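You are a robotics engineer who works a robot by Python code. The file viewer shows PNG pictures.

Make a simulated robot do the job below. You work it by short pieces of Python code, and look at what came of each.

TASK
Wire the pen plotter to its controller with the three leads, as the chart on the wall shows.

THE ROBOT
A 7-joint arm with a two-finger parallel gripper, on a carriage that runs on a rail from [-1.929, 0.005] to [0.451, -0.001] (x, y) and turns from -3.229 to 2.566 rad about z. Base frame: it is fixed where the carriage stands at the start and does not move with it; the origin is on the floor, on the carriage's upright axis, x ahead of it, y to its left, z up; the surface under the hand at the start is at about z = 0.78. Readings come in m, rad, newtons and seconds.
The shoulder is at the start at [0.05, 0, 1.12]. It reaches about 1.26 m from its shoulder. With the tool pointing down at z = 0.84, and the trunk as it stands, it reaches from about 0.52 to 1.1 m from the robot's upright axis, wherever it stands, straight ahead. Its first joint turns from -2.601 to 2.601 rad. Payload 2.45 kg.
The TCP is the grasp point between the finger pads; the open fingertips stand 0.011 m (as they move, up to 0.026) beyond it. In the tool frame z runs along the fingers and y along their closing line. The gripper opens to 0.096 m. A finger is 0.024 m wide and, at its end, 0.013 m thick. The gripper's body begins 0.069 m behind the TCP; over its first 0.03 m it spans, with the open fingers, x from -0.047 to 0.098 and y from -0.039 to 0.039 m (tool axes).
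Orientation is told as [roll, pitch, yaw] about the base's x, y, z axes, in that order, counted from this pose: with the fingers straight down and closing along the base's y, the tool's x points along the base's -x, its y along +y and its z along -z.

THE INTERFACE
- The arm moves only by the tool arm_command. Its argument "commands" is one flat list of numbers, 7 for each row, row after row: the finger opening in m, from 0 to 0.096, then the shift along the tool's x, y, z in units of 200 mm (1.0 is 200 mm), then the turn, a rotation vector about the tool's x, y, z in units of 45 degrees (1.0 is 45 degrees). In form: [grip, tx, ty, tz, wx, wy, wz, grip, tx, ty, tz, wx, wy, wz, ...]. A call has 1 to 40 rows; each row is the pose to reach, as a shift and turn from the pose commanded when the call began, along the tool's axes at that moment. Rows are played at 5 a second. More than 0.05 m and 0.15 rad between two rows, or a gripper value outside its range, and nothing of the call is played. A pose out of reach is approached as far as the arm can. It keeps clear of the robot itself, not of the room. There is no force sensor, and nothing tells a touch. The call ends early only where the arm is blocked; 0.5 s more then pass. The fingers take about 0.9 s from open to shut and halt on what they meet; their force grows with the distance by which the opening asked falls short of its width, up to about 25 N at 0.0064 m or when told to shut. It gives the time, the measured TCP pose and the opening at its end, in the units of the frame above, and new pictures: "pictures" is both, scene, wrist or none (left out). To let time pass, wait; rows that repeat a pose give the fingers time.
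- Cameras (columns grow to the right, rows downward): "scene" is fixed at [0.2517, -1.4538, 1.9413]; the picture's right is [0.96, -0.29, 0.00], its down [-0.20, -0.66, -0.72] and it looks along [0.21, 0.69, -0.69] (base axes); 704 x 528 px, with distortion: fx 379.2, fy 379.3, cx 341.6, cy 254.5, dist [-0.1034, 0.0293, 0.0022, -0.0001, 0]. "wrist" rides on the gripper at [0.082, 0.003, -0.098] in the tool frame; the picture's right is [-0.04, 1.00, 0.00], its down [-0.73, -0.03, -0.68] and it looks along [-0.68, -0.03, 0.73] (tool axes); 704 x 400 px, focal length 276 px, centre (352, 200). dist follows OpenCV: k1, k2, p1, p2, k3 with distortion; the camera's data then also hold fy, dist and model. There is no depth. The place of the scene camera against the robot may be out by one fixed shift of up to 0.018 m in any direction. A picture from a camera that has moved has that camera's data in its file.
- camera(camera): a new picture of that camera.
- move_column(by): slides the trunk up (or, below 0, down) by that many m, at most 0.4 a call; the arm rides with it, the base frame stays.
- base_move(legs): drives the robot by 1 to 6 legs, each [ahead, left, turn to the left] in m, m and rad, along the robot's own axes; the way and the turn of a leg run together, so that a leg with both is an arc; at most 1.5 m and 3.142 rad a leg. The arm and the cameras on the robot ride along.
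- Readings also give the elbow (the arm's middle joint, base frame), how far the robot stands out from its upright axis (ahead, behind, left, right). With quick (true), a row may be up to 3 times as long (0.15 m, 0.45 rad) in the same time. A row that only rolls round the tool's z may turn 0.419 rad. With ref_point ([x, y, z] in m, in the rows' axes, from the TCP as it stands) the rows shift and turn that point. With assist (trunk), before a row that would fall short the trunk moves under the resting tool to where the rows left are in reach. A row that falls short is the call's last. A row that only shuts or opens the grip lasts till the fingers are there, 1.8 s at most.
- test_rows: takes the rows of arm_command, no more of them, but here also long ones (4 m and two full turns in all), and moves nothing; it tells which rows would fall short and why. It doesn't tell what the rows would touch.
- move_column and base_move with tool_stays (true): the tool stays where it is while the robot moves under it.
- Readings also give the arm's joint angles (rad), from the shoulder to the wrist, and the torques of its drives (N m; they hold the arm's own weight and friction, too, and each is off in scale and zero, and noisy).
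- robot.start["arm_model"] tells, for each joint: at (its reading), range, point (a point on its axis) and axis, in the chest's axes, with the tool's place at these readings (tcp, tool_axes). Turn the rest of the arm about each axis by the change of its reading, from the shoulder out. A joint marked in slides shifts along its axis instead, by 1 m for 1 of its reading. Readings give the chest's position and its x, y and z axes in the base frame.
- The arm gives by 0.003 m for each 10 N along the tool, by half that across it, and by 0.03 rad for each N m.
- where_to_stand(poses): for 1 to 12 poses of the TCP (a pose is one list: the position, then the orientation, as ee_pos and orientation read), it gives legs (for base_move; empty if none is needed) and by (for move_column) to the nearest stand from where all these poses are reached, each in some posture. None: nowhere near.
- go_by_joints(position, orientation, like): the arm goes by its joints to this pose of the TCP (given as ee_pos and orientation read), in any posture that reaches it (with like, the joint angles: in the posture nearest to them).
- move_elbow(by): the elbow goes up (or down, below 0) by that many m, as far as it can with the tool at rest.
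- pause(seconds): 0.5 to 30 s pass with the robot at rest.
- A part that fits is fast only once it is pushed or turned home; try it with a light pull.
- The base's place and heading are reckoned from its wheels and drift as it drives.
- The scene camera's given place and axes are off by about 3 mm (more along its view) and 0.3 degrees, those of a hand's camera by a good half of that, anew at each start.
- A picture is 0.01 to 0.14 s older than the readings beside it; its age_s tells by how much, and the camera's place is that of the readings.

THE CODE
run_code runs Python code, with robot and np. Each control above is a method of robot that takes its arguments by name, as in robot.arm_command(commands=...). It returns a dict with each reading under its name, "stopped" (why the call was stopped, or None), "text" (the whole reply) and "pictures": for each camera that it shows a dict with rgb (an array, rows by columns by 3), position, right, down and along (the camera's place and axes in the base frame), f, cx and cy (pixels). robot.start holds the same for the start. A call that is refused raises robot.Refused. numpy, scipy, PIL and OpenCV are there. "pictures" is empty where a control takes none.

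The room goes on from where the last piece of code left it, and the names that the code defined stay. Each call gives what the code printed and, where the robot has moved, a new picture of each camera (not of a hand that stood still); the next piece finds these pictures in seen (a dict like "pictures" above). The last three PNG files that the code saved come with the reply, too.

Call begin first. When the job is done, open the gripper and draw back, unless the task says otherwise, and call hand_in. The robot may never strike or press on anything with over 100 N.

Request:
begin()

```text
The code runs in /workdir/runs/start0.
time_s: 0.0
ee_pos: [0.855, -0.3238, 1.1625]
orientation: [-0.001, -0.001, 0.0]
grip_width: 0.0959
joint angles: [0.382, 1.861, 0.222, 0.222, 0.0, -1.861, -0.382]
joint torques: [0.58, 39.57, 9.06, 9.07, 0.06, 0.11, -0.1]
elbow: [0.7646, -0.2873, 1.3498]
trunk travel left (down, up): [-0.625, 0.085]
robot x, y, heading: [-0.0014, -0.003, -0.0]
stands out: [0.902, 2.139, 0.289, 0.393]
chest position: [-0.0001, 0.0001, 1.1205]
chest axes: [[1.0, 0.0, 0.0], [0.0, 1.0, 0.0], [0.0, 0.0, 1.0]]
at 0 s; pictures: scene, wrist
```

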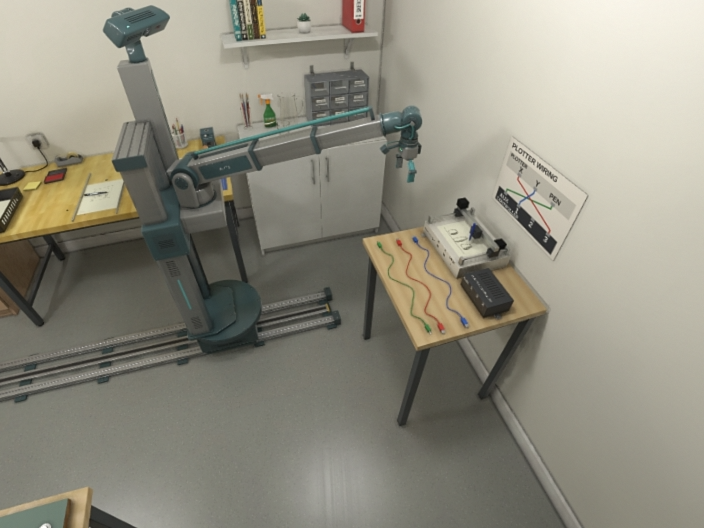

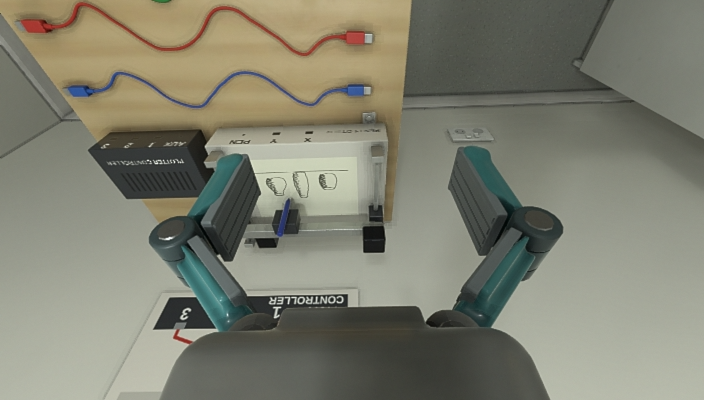

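```python
from PIL import Image
import cv2, json
s=robot.start
for k,v in s.items():
    if k not in('pictures',): print(k,':',v)
for k,p in s['pictures'].items():
    print(k,{a:b for a,b in p.items() if a!='rgb'})
im=s['pictures']['scene']['rgb']
Image.fromarray(im[120:280,480:610]).resize((1040,1280),Image.LANCZOS).save('a.png')
Image.fromarray(im[185:365,350:560]).resize((1260,1080),Image.LANCZOS).save('b.png')
Image.fromarray(s['pictures']['wrist']['rgb']).rotate(180).resize((1408,800),Image.LANCZOS).save('c.png')
```

```text
stopped : None
text : time_s: 0.0
ee_pos: [0.855, -0.3238, 1.1625]
orientation: [-0.001, -0.001, 0.0]
grip_width: 0.0959
joint angles: [0.382, 1.861, 0.222, 0.222, 0.0, -1.861, -0.382]
joint torques: [0.58, 39.57, 9.06, 9.07, 0.06, 0.11, -0.1]
elbow: [0.7646, -0.2873, 1.3498]
trunk travel left (down, up): [-0.625, 0.085]
robot x, y, heading: [-0.0014, -0.003, -0.0]
stands out: [0.902, 2.139, 0.289, 0.393]
chest position: [-0.0001, 0.0001, 1.1205]
chest axes: [[1.0, 0.0, 0.0], [0.0, 1.0, 0.0], [0.0, 0.0, 1.0]]
time_s : 0.0
ee_pos : [0.855, -0.3238, 1.1625]
orientation : [-0.001, -0.001, 0.0]
grip_width : 0.0959
joint angles : [0.382, 1.861, 0.222, 0.222, 0.0, -1.861, -0.382]
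joint torques : [0.58, 39.57, 9.06, 9.07, 0.06, 0.11, -0.1]
elbow : [0.7646, -0.2873, 1.3498]
trunk travel left (down, up) : [-0.625, 0.085]
robot x, y, heading : [-0.0014, -0.003, -0.0]
stands out : [0.902, 2.139, 0.289, 0.393]
chest position : [-0.0001, 0.0001, 1.1205]
chest axes : [[1.0, 0.0, 0.0], [0.0, 1.0, 0.0], [0.0, 0.0, 1.0]]
arm_model : {'at': [0.3824, 1.86087, 0.22218, 0.22218, 0.0, -1.86087, -0.38223], 'range': [[-2.56563, 2.56563], [0.66323, 2.40855], [0.0, 0.29671], [0.0, 0.29671], [-2.86234, 2.86234], [-2.00713, 2.00713], [-3.00197, 3.00197]], 'point': [[0.05, 0.0, -0.13], [0.05, 0.0, 0.0], [0.5499, -0.201, 0.1608], [0.7652, -0.2876, 0.23], [0.7652, -0.2876, 0.23], [0.8541, -0.3234, 0.2586], [0.8541, -0.3234, 0.1936]], 'axis': [[0.0, 0.0, -1.0], [-0.3731, -0.9278, 0.0], [0.8891, -0.3575, 0.286], [0.8891, -0.3575, 0.286], [0.8891, -0.3575, 0.286], [-0.3731, -0.9278, 0.0], [0.0, 0.0, -1.0]], 'slides': [False, False, True, True, False, False, False], 'tcp': [0.8541, -0.3234, 0.042], 'tool_axes': [[-1.0, 0.0001, 0.0], [0.0001, 1.0, 0.0], [0.0, 0.0, -1.0]]}
scene {'position': array([ 0.2517, -1.4538,  1.9413]), 'right': array([ 0.9575, -0.2885,  0.    ]), 'down': array([-0.1997, -0.6626, -0.7219]), 'along': array([ 0.2083,  0.6912, -0.692 ]), 'f': 379.2, 'cx': 341.6, 'cy': 254.5, 'fy': 379.3, 'dist': array([-1.034e-01,  2.930e-02,  2.200e-03, -1.000e-04,  0.000e+00]), 'model': 'radial', 'age_s': 0.11}
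wrist {'position': array([ 0.7741, -0.3195,  1.2607]), 'right': array([0.0405, 0.9992, 0.0014]), 'down': array([ 0.7334, -0.0306,  0.6792]), 'along': array([ 0.6786, -0.0264, -0.734 ]), 'f': 276.0, 'cx': 352.0, 'cy': 200.0, 'age_s': 0.05}
at 0 s; pictures: a.png, b.png, c.png
```

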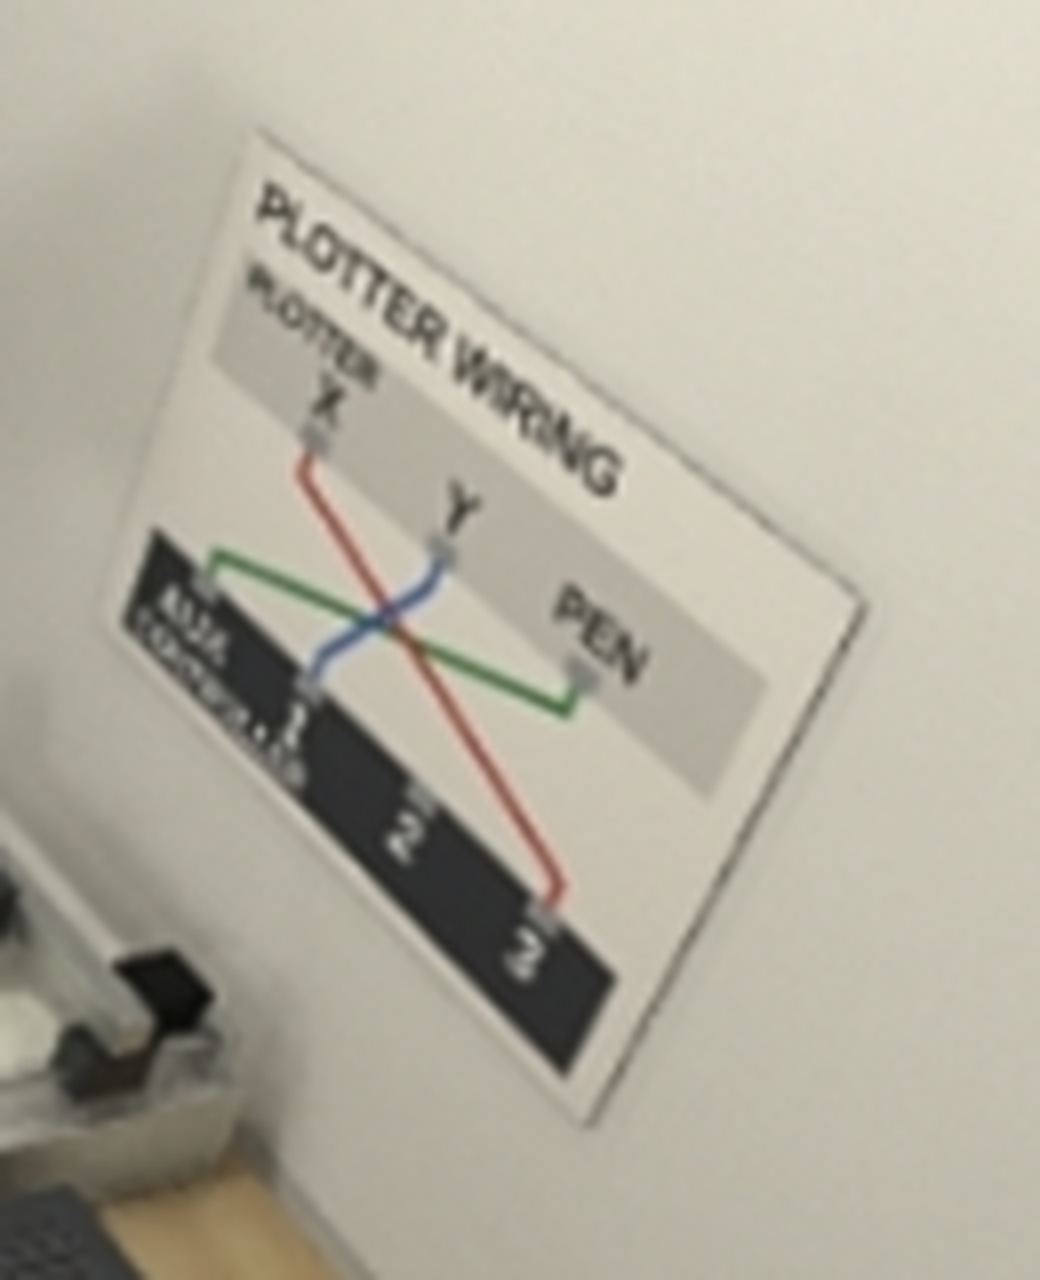

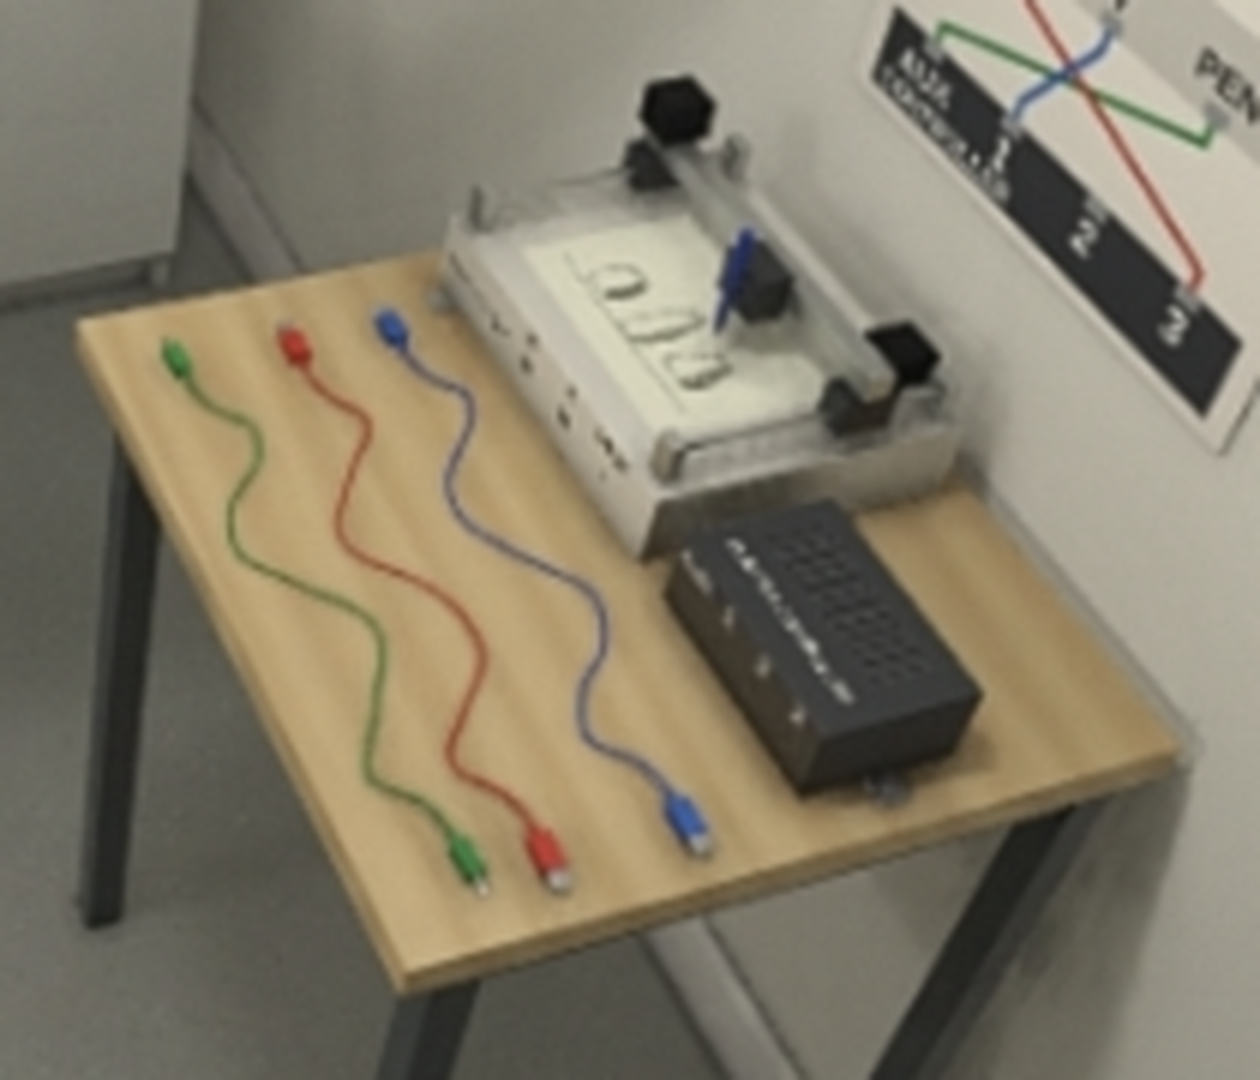

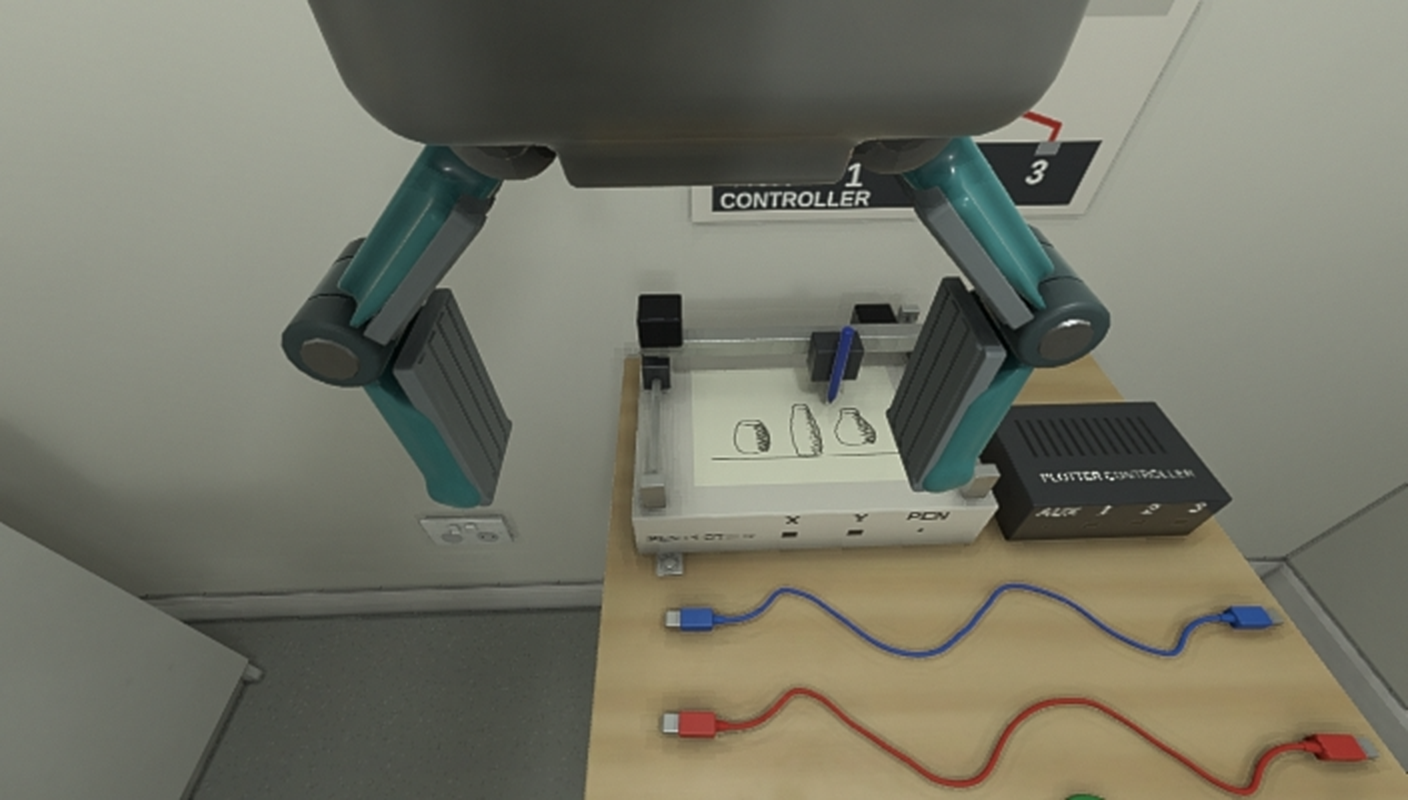

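```python
from scipy.spatial.transform import Rotation as Rot
from PIL import ImageDraw
np.set_printoptions(precision=4,suppress=True,linewidth=160)
R0=np.diag([-1.,1,-1])
def RM(rpy): return Rot.from_euler('xyz',rpy).as_matrix()@R0
def RPY(R): return Rot.from_matrix(R@R0).as_euler('xyz')
def ray(c,u,v):
    fy=c.get('fy',c['f'])
    if 'dist' in c:
        K=np.array([[c['f'],0,c['cx']],[0,fy,c['cy']],[0,0,1]])
        x,y=cv2.undistortPoints(np.array([[[u,v]]],float),K,np.array(c['dist']))[0,0]
    else: x,y=(u-c['cx'])/c['f'],(v-c['cy'])/fy
    d=x*np.array(c['right'])+y*np.array(c['down'])+np.array(c['along'])
    return np.array(c['position']),d/np.linalg.norm(d)
def onz(c,u,v,z):
    o,d=ray(c,u,v); return o+d*(z-o[2])/d[2]
def onplane(c,u,v,p,n):
    o,d=ray(c,u,v); return o+d*np.dot(np.array(p)-o,n)/np.dot(d,n)
def proj(c,p):
    q=np.array(p)-c['position']; x,y,z=q@c['right'],q@c['down'],q@c['along']
    x/=z;y/=z
    if 'dist' in c:
        k1,k2,p1,p2,k3=c['dist']; r=x*x+y*y; f=1+k1*r+k2*r*r+k3*r**3
        x,y=x*f+2*p1*x*y+p2*(r+2*x*x),y*f+p1*(r+2*y*y)+2*p2*x*y
    return np.array([c['cx']+c['f']*x,c['cy']+c.get('fy',c['f'])*y])
def tri(obs):
    A=np.zeros((3,3));b=np.zeros(3)
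    for c,u,v in obs:
        o,d=ray(c,u,v);M=np.eye(3)-np.outer(d,d);A+=M;b+=M@o
    p=np.linalg.solve(A,b)
    return p,[np.round(proj(c,p)-[u,v],1) for c,u,v in obs]
S0=s['pictures']['scene'];W0=s['pictures']['wrist']
for n,(u,v) in dict(blueL=(357,90),blueR=(79,91),redL=(356,38),redR=(33,26),plotL=(385,123),plotR=(215,129),conL=(202,131),conR=(108,132)).items():
    print(n,onz(W0,u,v,0.785))
for n,(u,v) in dict(gL=(177,360),gR=(467,860),rL=(293,345),rR=(545,855),bL=(392,328),bR=(685,818),t1=(78,322),t2=(403,980),t3=(1185,745)).items():
    print(n,onz(S0,350+u/6,185+v/6,0.785))
```

```text
blueL [ 0.9574 -0.3177  0.785 ]
blueR [ 0.9395 -0.7947  0.785 ]
redL [ 0.8786 -0.317   0.785 ]
redR [ 0.8434 -0.7945  0.785 ]
plotL [ 1.0208 -0.2672  0.785 ]
plotR [ 1.0199 -0.5886  0.785 ]
conL [ 1.023  -0.6149  0.785 ]
conR [ 1.0176 -0.795   0.785 ]
gL [ 0.7821 -0.2888  0.785 ]
gR [ 0.7909 -0.767   0.785 ]
rL [ 0.8731 -0.2983  0.785 ]
rR [ 0.839  -0.7781  0.785 ]
bL [ 0.9542 -0.3021  0.785 ]
bR [ 0.9369 -0.7794  0.785 ]
t1 [ 0.7247 -0.2263  0.785 ]
t2 [ 0.7172 -0.8335  0.785 ]
t3 [ 1.2871 -0.8292  0.785 ]
at 0 s; pictures: none, as the robot has not moved
```

```python
poses=[[0.78,-0.30,0.79,0,0,1.57],[0.79,-0.79,0.79,0,0,-1.57],[0.95,-0.79,0.79,0,0,-1.57],[1.02,-0.78,0.82,0,0,0],[1.02,-0.42,0.82,0,0,0],[1.0,-0.78,0.95,0,0,0],[0.78,-0.3,0.95,0,0,1.57]]
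print(robot.where_to_stand(poses=poses))
```

```text
{'stopped': None, 'text': 'legs: [[0.3776, -0.001, 0.0], [0.0, 0.0, -1.571]]\nby: 0.0', 'legs': [[0.3776, -0.001, 0.0], [0.0, 0.0, -1.571]], 'by': 0.0, 'pictures': {}}
at 0 s; pictures: scene, wrist
```

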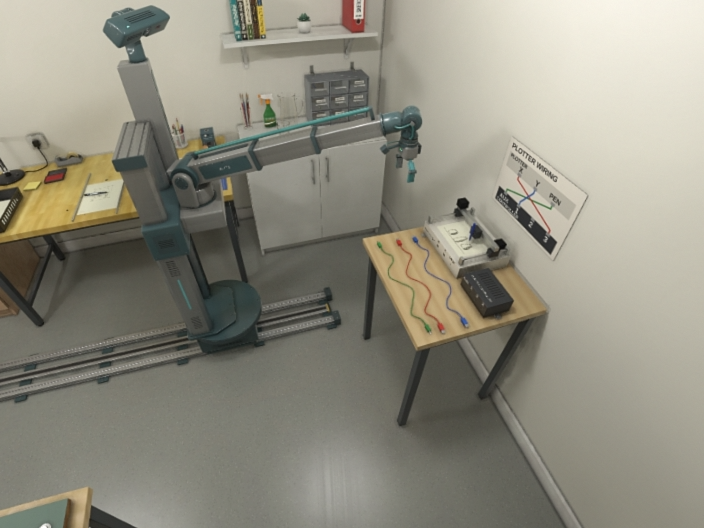

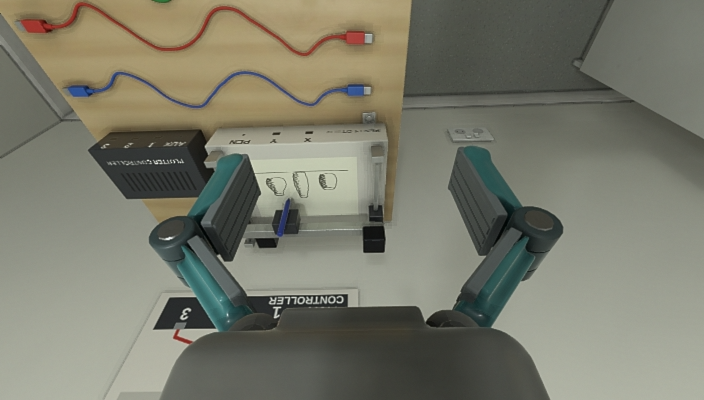

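```python
r=robot.base_move(legs=[[0.33,0,0]],tool_stays=True)
print(r['text'])
```

```text
time_s: 6.7
ee_pos: [0.8468, -0.3193, 1.1609]
orientation: [0.001, 0.0, 0.007]
grip_width: 0.0959
joint angles: [0.597, 1.993, 0.086, 0.086, 0.0, -1.993, -0.597]
joint torques: [1.19, 25.75, 12.25, 12.15, 0.0, 0.05, -0.14]
elbow: [0.7708, -0.2673, 1.335]
trunk travel left (down, up): [-0.625, 0.085]
robot x, y, heading: [0.3203, -0.0026, 0.003]
stands out: [0.577, 2.459, 0.289, 0.392]
chest position: [0.3202, -0.0013, 1.1214]
chest axes: [[1.0, 0.0062, -0.0003], [-0.0062, 1.0, -0.0001], [0.0003, 0.0001, 1.0]]
at 7 s; pictures: scene, wrist
```

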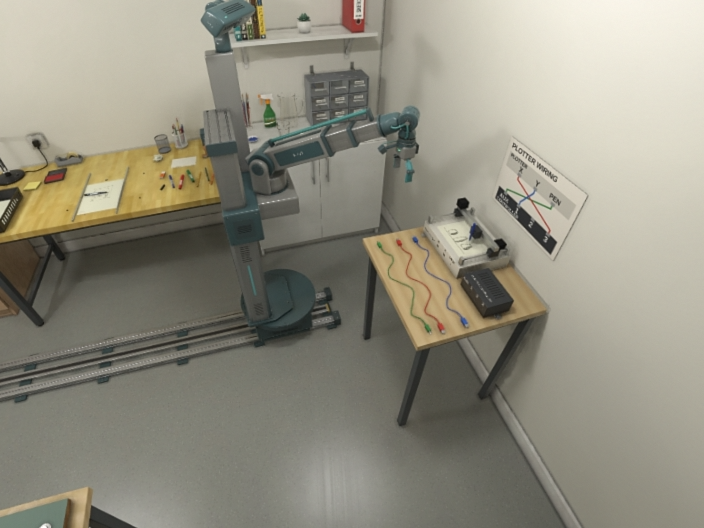

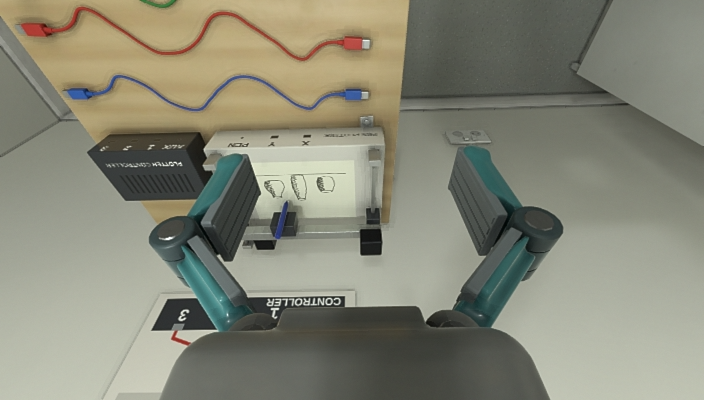

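```python
ST=dict(p=np.array(r['ee_pos']),R=RM(r['orientation']),g=0.096,last=r)
PICS={}
def mkrows(wps,step=0.03,astep=0.12,grip=None):
    p0,Rr=ST['p'],ST['R']; rows=[]; pa,Ra=p0,Rr
    g=ST['g'] if grip is None else grip
    for pb,Rb in wps:
        pb=np.array(pb,float)
        rv=Rot.from_matrix(Ra.T@Rb).as_rotvec()
        n=max(1,int(np.ceil(np.linalg.norm(pb-pa)/step-1e-6)),int(np.ceil(np.linalg.norm(rv)/astep-1e-6)))
        for i in range(1,n+1):
            rows.append((pa+(pb-pa)*i/n,Ra@Rot.from_rotvec(rv*i/n).as_matrix(),g))
        pa,Ra=pb,Rb
    return rows
def enc(rows):
    out=[]
    for p,R,g in rows:
        out+=[float(g)]+list(ST['R'].T@(p-ST['p'])/0.2)+list(Rot.from_matrix(ST['R'].T@R).as_rotvec()/(np.pi/4))
    return [float(x) for x in out]
def play(rows,pics=None,verbose=True):
    for i in range(0,len(rows),20):
        ch=rows[i:i+20]
        kw={}
        if pics and i+20>=len(rows): kw['pictures']=pics
        r=robot.arm_command(commands=enc(ch),**kw)
        ST['last']=r
        if r['stopped']:
            print('STOPPED',r['text']); ST['p']=np.array(r['ee_pos']);ST['R']=RM(r['orientation']);ST['g']=ch[-1][2]
            raise RuntimeError('stopped')
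        ST['p'],ST['R'],ST['g']=ch[-1]
    if verbose: rep(r)
    return r
def rep(r):
    e=np.array(r['ee_pos'])-ST['p']; ea=Rot.from_matrix(RM(r['orientation'])@ST['R'].T).as_rotvec()
    print('t',r['time_s'],'pos',r['ee_pos'],'ori',r['orientation'],'g',r['grip_width'],'err mm',np.round(e*1000,1),'mrad',np.round(ea*1000),'tq',r['joint torques'])
def go(p=None,rpy=None,R=None,step=0.03,astep=0.12,grip=None,pics=None,hold=0,verbose=True):
    if p is None: p=ST['p']
    if R is None: R=ST['R'] if rpy is None else RM(rpy)
    rows=mkrows([(p,R)],step,astep,grip); rows+=[rows[-1]]*hold
    return play(rows,pics,verbose)
def grip(g,n=3): return play([(ST['p'],ST['R'],g)]*n)
def snap(name,cam='wrist'):
    r=robot.camera(camera=cam); c=r['pictures'][cam]; c['tcp']=np.array(ST['last']['ee_pos']); c['R']=RM(ST['last']['orientation']); PICS[name]=c; return c
def show(c,fn,box=None,k=2,grid=None,marks=None):
    im=c['rgb'] if isinstance(c,dict) else c
    if box is None: box=(0,0,im.shape[1],im.shape[0])
    x0,y0,x1,y1=box
    I=Image.fromarray(im).crop(box).resize(((x1-x0)*k,(y1-y0)*k),Image.BICUBIC)
    d=ImageDraw.Draw(I)
    if grid:
        for x in range(-(-x0//grid)*grid,x1,grid):
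            X=(x-x0+0.5)*k; d.line([X,0,X,8],fill=(255,255,0)); d.text((X+2,8),str(x),fill=(255,255,0))
        for y in range(-(-y0//grid)*grid,y1,grid):
            Y=(y-y0+0.5)*k; d.line([0,Y,8,Y],fill=(255,255,0)); d.text((10,Y-5),str(y),fill=(255,255,0))
    for m in marks or []:
        X,Y=(m[0]-x0+0.5)*k,(m[1]-y0+0.5)*k
        d.ellipse([X-2,Y-2,X+2,Y+2],fill=(255,0,255))
    I.save(fn)
go([0.93,-0.46,0.93],[0,0,0]); c=snap('p1'); show(c,'a.png')
print({k:v for k,v in c.items() if k!='rgb'})
```

```text
t 9.2 pos [0.9304, -0.4614, 0.9309] ori [0.005, 0.003, -0.002] g 0.0959 err mm [ 0.4 -1.4  0.9] mrad [ 5.  3. -2.] tq [0.7, 32.77, 1.69, 0.9, -0.05, 0.15, -0.1]
{'position': array([ 0.8494, -0.4605,  1.0297]), 'right': array([0.0419, 0.9991, 0.0022]), 'down': array([ 0.7369, -0.0323,  0.6753]), 'along': array([ 0.6747, -0.0267, -0.7376]), 'f': 276.0, 'cx': 352.0, 'cy': 200.0, 'age_s': 0.047, 'tcp': array([ 0.9304, -0.4614,  0.9309]), 'R': array([[-1.   ,  0.002, -0.003],
       [ 0.002,  1.   ,  0.005],
       [ 0.003,  0.005, -1.   ]])}
at 9 s; pictures: scene, wrist, a.png
```

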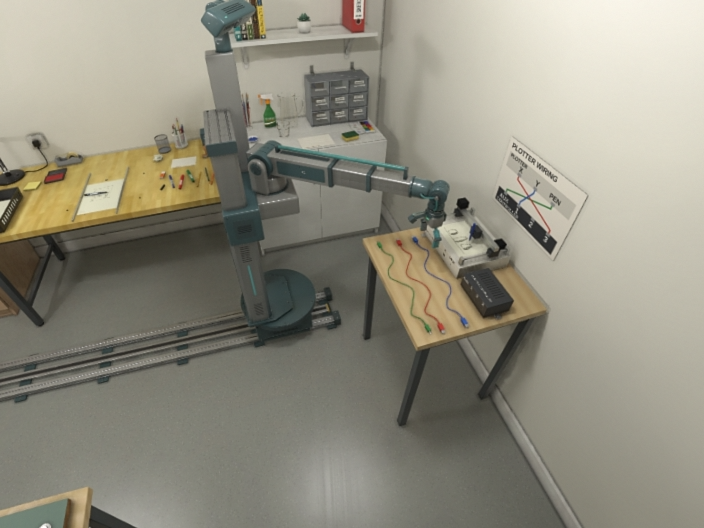

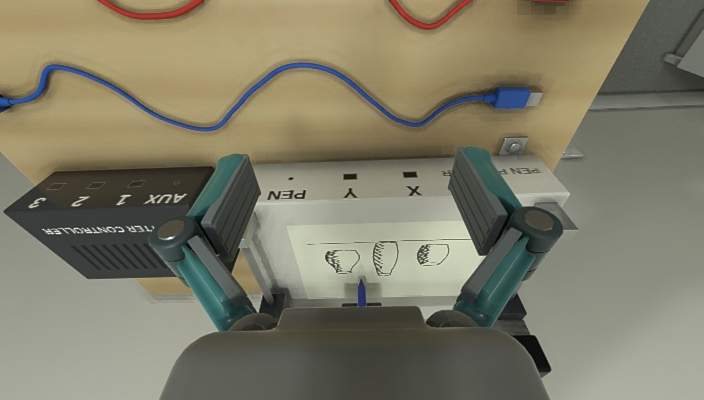

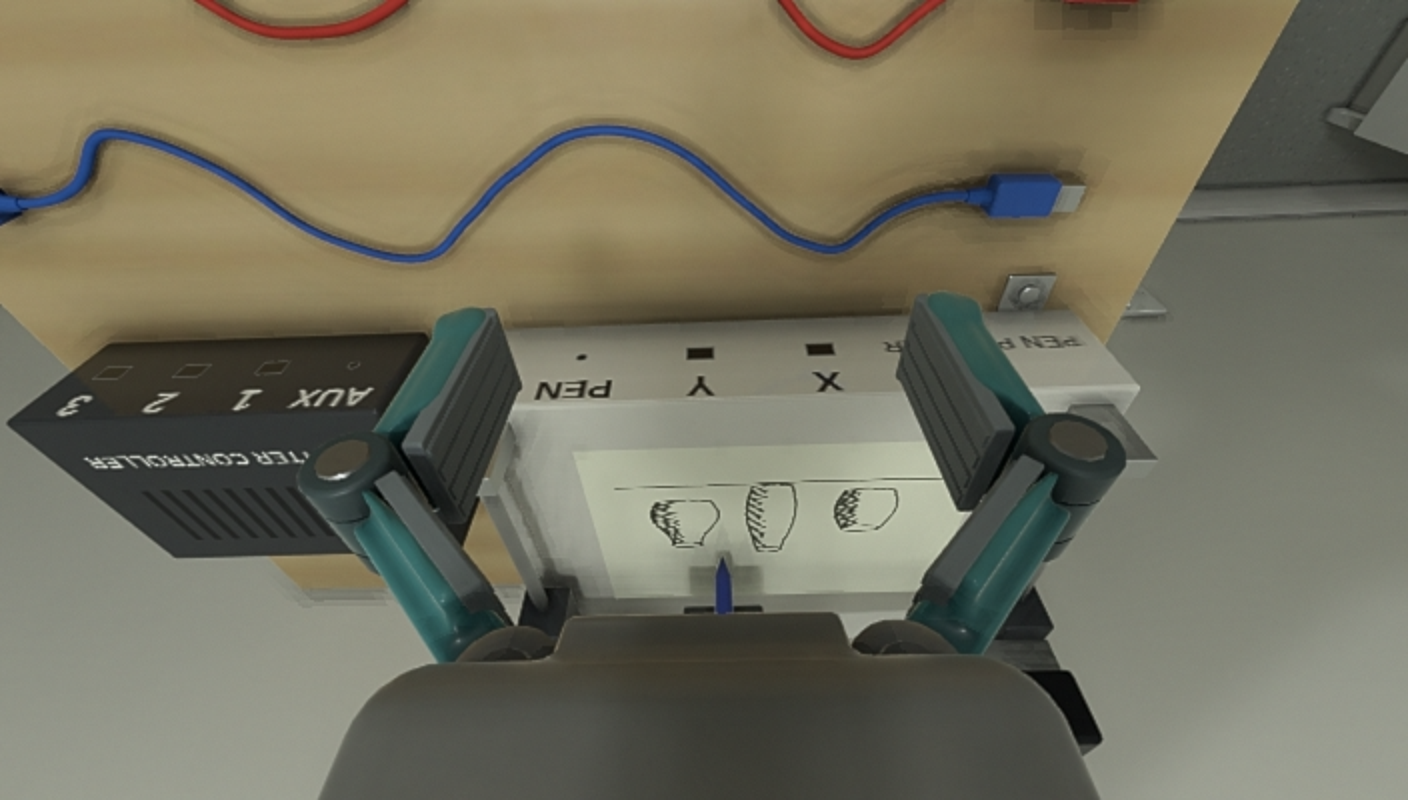

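```python
for i,y in enumerate([-0.41,-0.46,-0.51]):
    go([0.97,y,0.845],[0,0,0],hold=2); snap(f'pl{i}')
go([0.96,-0.51,0.88])
go([0.96,-0.66,0.88])
for i,y in enumerate([-0.66,-0.71,-0.76]):
    go([0.97,y,0.845],[0,0,0],hold=2); snap(f'co{i}')
def stack(names,fn,box,k,grid=20):
    ims=[]
    for n in names:
        show(PICS[n],'_t.png',box,k,grid); ims.append(Image.open('_t.png').copy())
    I=Image.new('RGB',(ims[0].width,sum(i.height for i in ims)))
    for j,i in enumerate(ims): I.paste(i,(0,j*ims[0].height))
    import os; os.remove('_t.png'); I.save(fn)
stack(['pl0','pl1','pl2'],'a.png',(200,130,510,260),4)
stack(['co0','co1','co2'],'b.png',(200,130,510,260),4)
```

```text
t 10.6 pos [0.9696, -0.411, 0.8455] ori [0.004, 0.002, -0.002] g 0.0959 err mm [-0.4 -1.   0.5] mrad [ 4.  2. -2.] tq [0.3, 33.4, -1.88, -2.21, 0.15, 0.12, -0.07]
t 11.6 pos [0.9705, -0.4618, 0.8458] ori [0.005, 0.002, 0.0] g 0.0959 err mm [ 0.5 -1.8  0.8] mrad [ 5.  2. -0.] tq [0.74, 34.92, -1.77, -2.16, -0.05, 0.19, -0.11]
t 12.4 pos [0.9695, -0.5104, 0.8457] ori [0.007, 0.002, 0.0] g 0.0959 err mm [-0.5 -0.4  0.7] mrad [ 7.  2. -0.] tq [1.24, 36.29, -1.98, -2.23, -0.05, 0.16, -0.1]
t 13.3 pos [0.9584, -0.5122, 0.8817] ori [0.004, 0.002, -0.002] g 0.0959 err mm [-1.6 -2.2  1.7] mrad [ 4.  2. -2.] tq [0.6, 35.75, 0.0, -0.21, 0.02, 0.02, -0.13]
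t 14.8 pos [0.9591, -0.6602, 0.8813] ori [0.005, 0.002, 0.0] g 0.0959 err mm [-0.9 -0.2  1.3] mrad [ 5.  2. -0.] tq [1.0, 39.48, -0.34, -0.66, -0.05, 0.18, -0.13]
t 15.7 pos [0.9686, -0.6627, 0.8477] ori [0.004, 0.002, 0.0] g 0.0959 err mm [-1.4 -2.7  2.7] mrad [ 4.  2. -0.] tq [0.07, 40.43, -1.61, -1.94, 0.08, 0.17, -0.03]
t 16.7 pos [0.9696, -0.7111, 0.8483] ori [0.005, 0.002, 0.0] g 0.0959 err mm [-0.4 -1.1  3.3] mrad [ 5.  2. -0.] tq [0.99, 42.84, -1.46, -1.84, -0.06, 0.16, -0.12]
t 17.5 pos [0.9683, -0.762, 0.8455] ori [0.005, 0.002, -0.002] g 0.0959 err mm [-1.7 -2.   0.5] mrad [ 5.  2. -2.] tq [0.82, 45.0, -1.06, -1.22, -0.04, 0.17, -0.13]
at 18 s; pictures: scene, wrist, a.png, b.png
```

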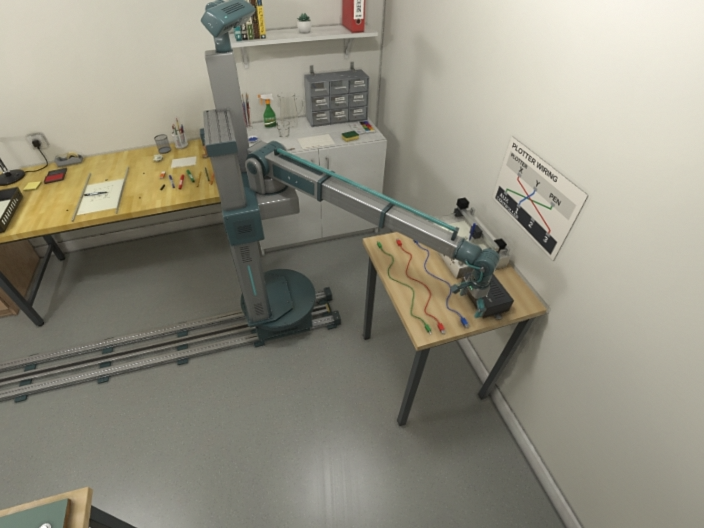

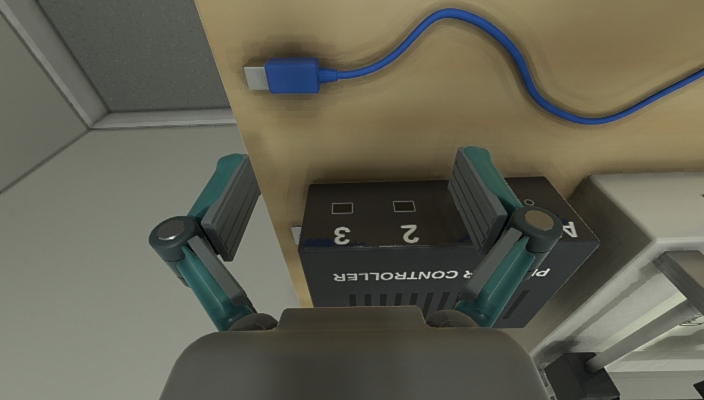

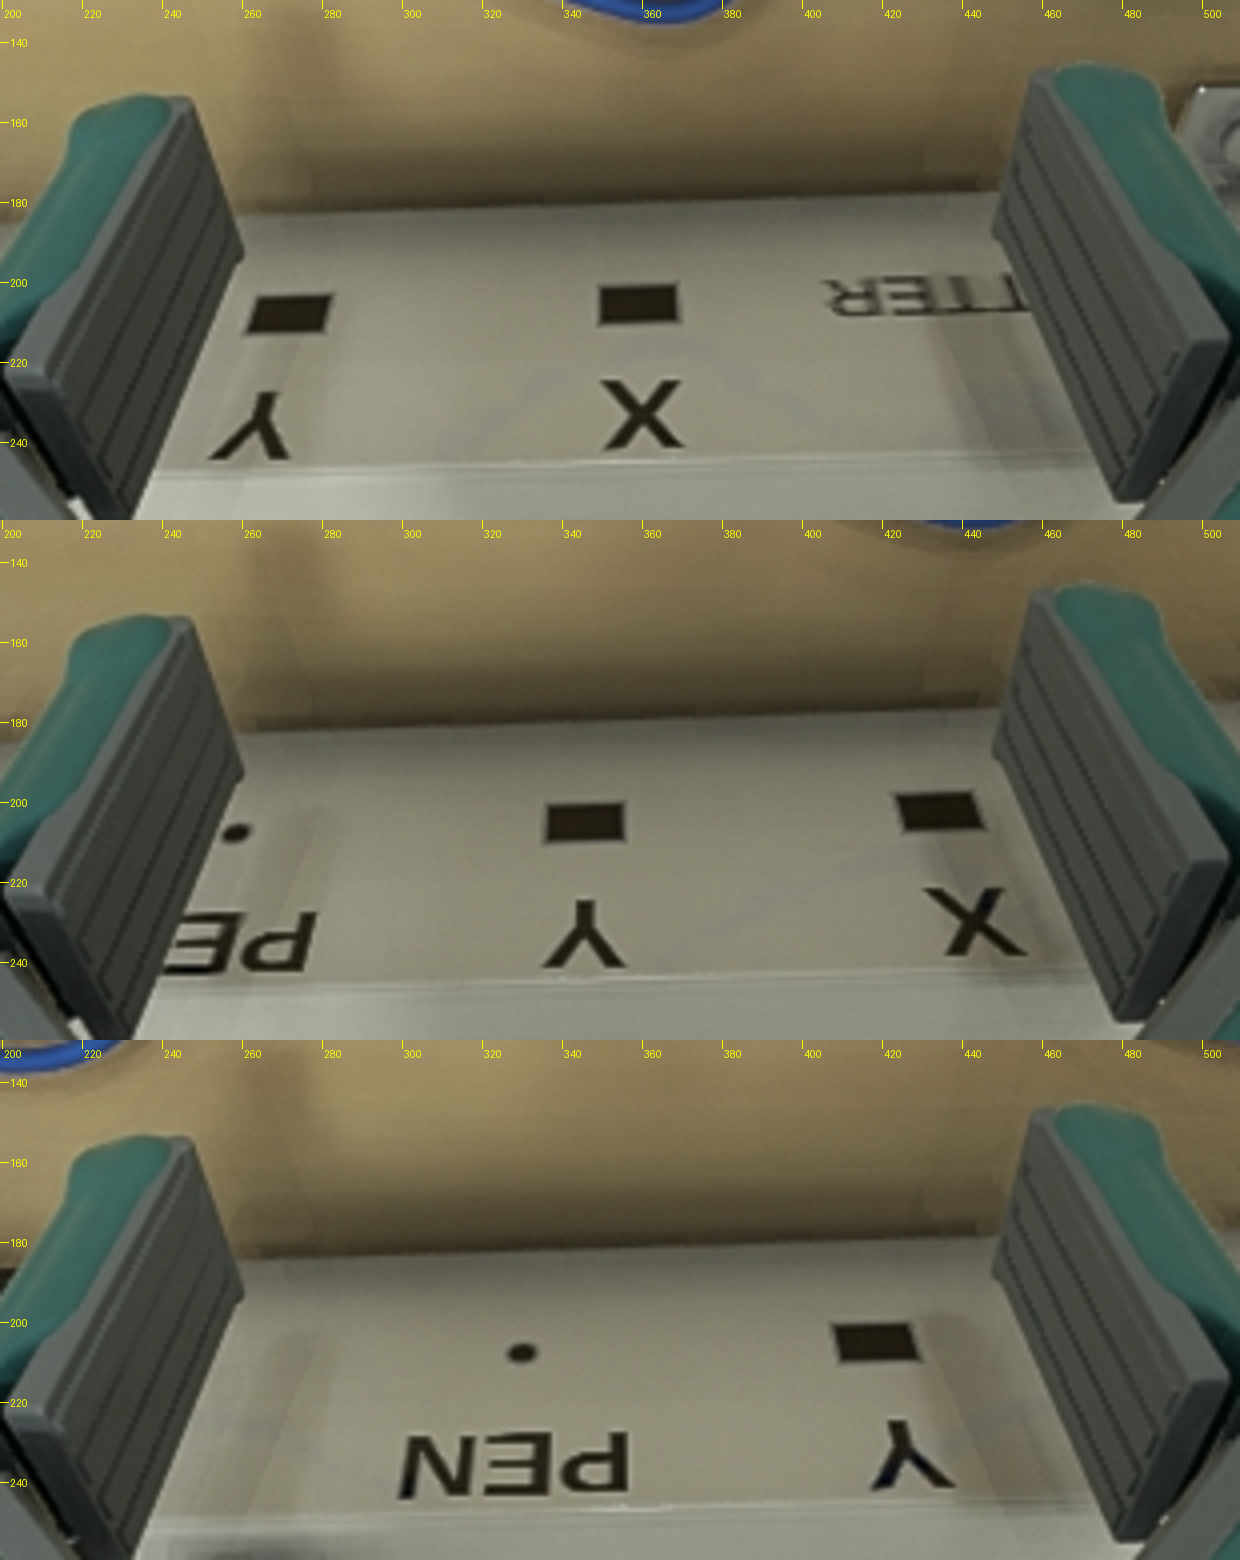

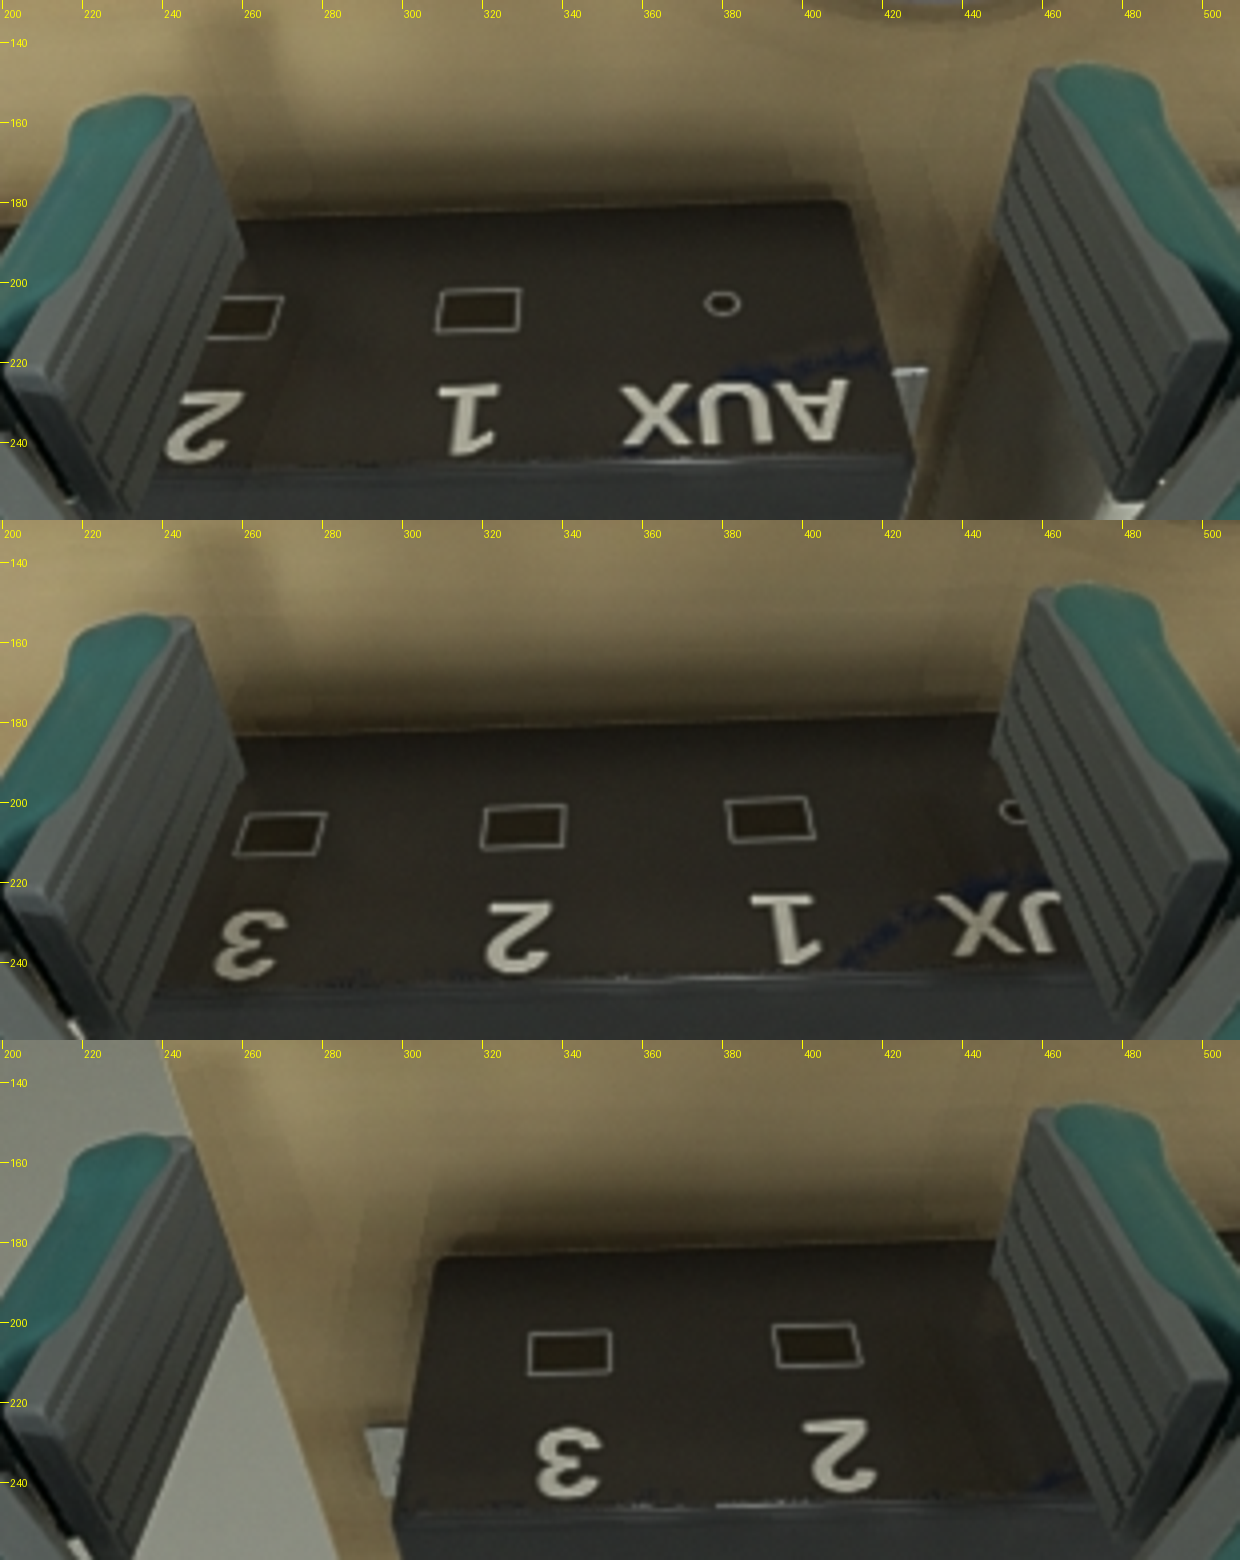

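```python
OBS=dict(X=[('pl0',359.25,205.5),('pl1',434.5,202.3),('p1',409.6,174.2)],
Y=[('pl0',271.75,208),('pl1',345.75,205),('pl2',418.5,205),('p1',349.7,176.2)],
PEN=[('pl1',258.5,207.75),('pl2',329.75,207.75),('p1',290.2,178)],
AUX=[('co0',380,205.25),('p1',176.2,182.2)],
S1=[('co0',319.25,207),('co1',392,204.5),('p1',136.2,183.3)],
S2=[('co1',330.5,206.25),('co2',403.75,205.75),('p1',95.3,184.8)],
S3=[('co1',269.5,208),('co2',342,207.75),('p1',55.8,186.2)])
for k,o in OBS.items():
    print(k,*tri([(PICS[n],u,v) for n,u,v in o]))
for n in ['pl0','pl1','pl2','co0','co1','co2']:
    c=PICS[n]; print(n,c['position'],c['R'].T@(c['position']-c['tcp']),c['R'].T@c['along'],c['R'].T@c['right'])
go([0.90,-0.76,0.87],[0,0,0],hold=2); snap('r0')
go([0.83,-0.76,0.87],[0,0,0],hold=2); snap('r1')
show(PICS['r0'],'a.png',(150,0,550,200),3,20);show(PICS['r1'],'b.png',(150,0,550,200),3,20)
```

```text
X [ 1.021  -0.4075  0.8072] [array([-1. ,  0.4]), array([-1.2, -1.3]), array([1.5, 0.5])]
Y [ 1.0198 -0.4681  0.8088] [array([-1.1,  1. ]), array([-0.2, -0.8]), array([-0.9, -1.1]), array([1.4, 0.6])]
PEN [ 1.0171 -0.5279  0.8119] [array([-1.2, -0.2]), array([-0.1, -0.7]), array([0.9, 0.6])]
AUX [ 1.0182 -0.6458  0.811 ] [array([ 0.1, -1.2]), array([-0.1,  0.8])]
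S1 [ 1.0179 -0.6874  0.8105] [array([ 0.1, -1.8]), array([0. , 1.1]), array([-0.1,  0.5])]
S2 [ 1.0169 -0.7291  0.811 ] [array([0.1, 0.8]), array([-0.1, -0.9]), array([-0., -0.])]
S3 [ 1.0169 -0.7707  0.811 ] [array([0.4, 1. ]), array([-0.3, -0.9]), array([-0.1, -0.1])]
pl0 [ 0.8888 -0.4066  0.9451] [ 0.081   0.0046 -0.0994] [-0.6772 -0.0285  0.7353] [-0.0401  0.9992  0.0019]
pl1 [ 0.8893 -0.4587  0.9467] [ 0.0814  0.0036 -0.1007] [-0.6778 -0.0293  0.7346] [-0.0424  0.9991  0.0006]
pl2 [ 0.8884 -0.508   0.9456] [ 0.0813  0.0031 -0.0997] [-0.6781 -0.0304  0.7344] [-0.0405  0.9992  0.0041]
co0 [ 0.888  -0.6599  0.9473] [ 0.0808  0.0032 -0.0994] [-0.679  -0.0294  0.7336] [-0.0425  0.9991  0.0007]
co1 [ 0.8871 -0.7096  0.9458] [ 0.0827  0.002  -0.0973] [-0.6783 -0.0296  0.7343] [-0.042   0.9991  0.0014]
co2 [ 0.8879 -0.7588  0.9445] [ 0.0806  0.0035 -0.0988] [-0.679  -0.0282  0.7335] [-0.0399  0.9992  0.0014]
t 18.6 pos [0.8991, -0.7621, 0.871] ori [0.003, -0.001, -0.002] g 0.0959 err mm [-0.9 -2.1  1. ] mrad [ 3. -1. -2.] tq [0.76, 42.66, -0.3, -0.45, -0.08, 0.04, -0.13]
t 19.7 pos [0.8303, -0.7592, 0.8718] ori [0.003, -0.001, -0.002] g 0.0959 err mm [0.3 0.8 1.8] mrad [ 3. -1. -2.] tq [0.89, 40.28, -0.43, -0.55, -0.07, 0.03, -0.15]
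at 20 s; pictures: scene, wrist, a.png, b.png
```

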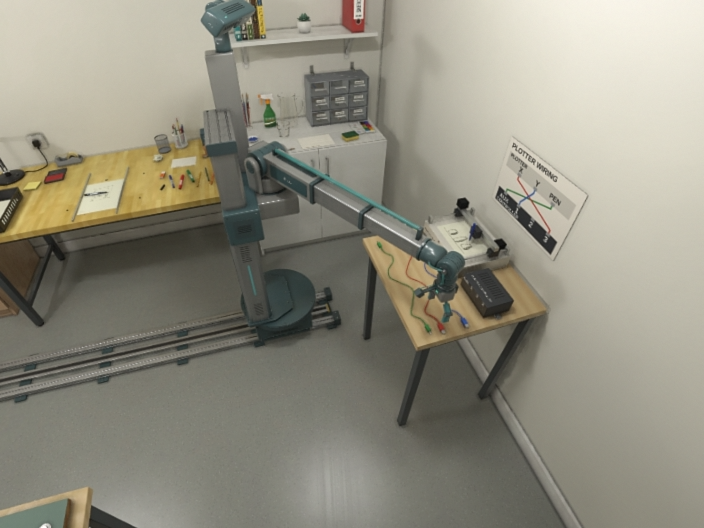

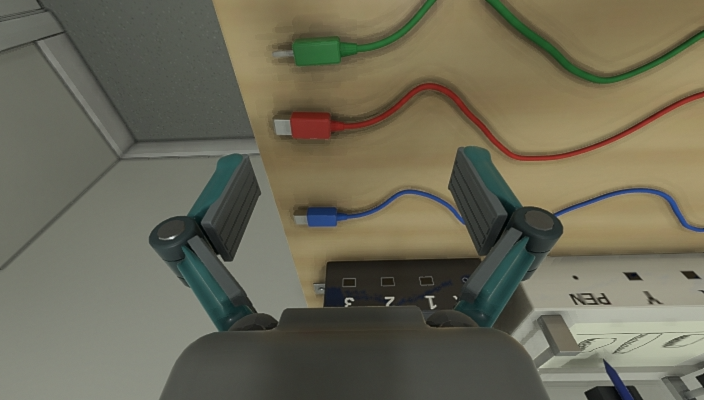

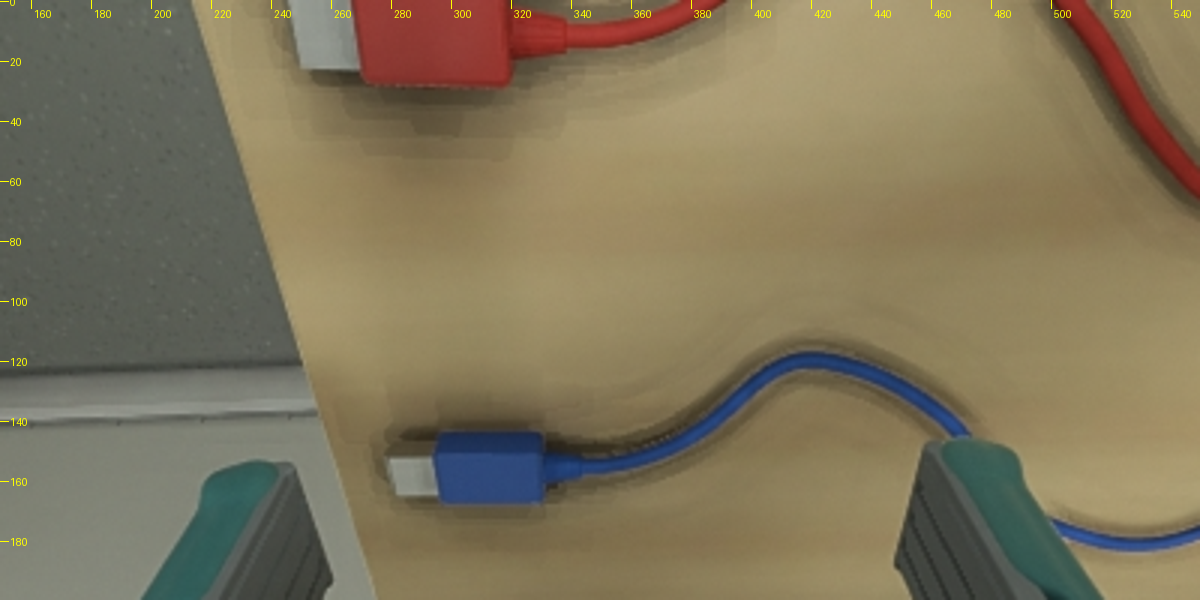

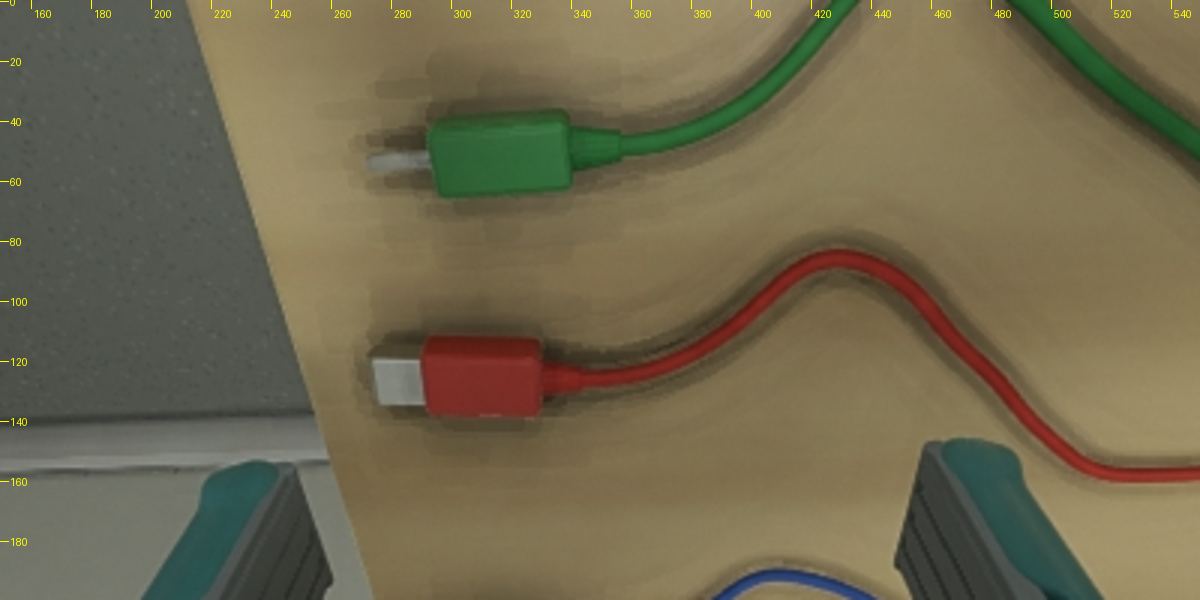

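```python
def RT(yaw,tilt=0,roll=0):
    # tilt>0: fingers lean forward (toward camera's look direction)
    return Rot.from_euler('z',yaw).as_matrix()@Rot.from_euler('x',roll).as_matrix()@Rot.from_euler('y',-tilt).as_matrix()@R0
print(RT(0,0.3)[:,2])
go([0.89,-0.80,0.88],R=RT(np.pi/2,0))
print(robot.test_rows(commands=enc(mkrows([([0.94,-0.81,0.83],RT(np.pi/2,0.35))])))['text'])
go([0.94,-0.81,0.83],R=RT(np.pi/2,0.35),hold=2); snap('tb')
go([0.82,-0.81,0.83],R=RT(np.pi/2,0.35),hold=2); snap('tr')
show(PICS['tb'],'a.png',(200,60,500,260),4,20);show(PICS['tr'],'b.png',(200,60,500,260),4,20)
```

```text
[ 0.2955  0.     -0.9553]
t 23.2 pos [0.888, -0.8012, 0.8815] ori [-0.001, -0.003, 1.571] g 0.0959 err mm [-2.  -1.2  1.5] mrad [ 3. -1.  0.] tq [0.79, 43.13, -0.02, -0.22, 0.13, 0.18, -0.12]
every row is in reach
t 24.7 pos [0.9369, -0.8081, 0.8313] ori [-0.003, -0.341, 1.572] g 0.0959 err mm [-3.1  1.9  1.3] mrad [-9. -3.  0.] tq [0.61, 47.87, -1.98, -2.22, 0.37, -0.13, -0.1]
t 25.9 pos [0.8196, -0.8121, 0.832] ori [0.001, -0.35, 1.571] g 0.0959 err mm [-0.4 -2.1  2. ] mrad [-0.  1.  1.] tq [0.74, 44.4, -1.6, -2.21, 0.19, -0.27, -0.13]
at 26 s; pictures: scene, wrist, a.png, b.png
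```

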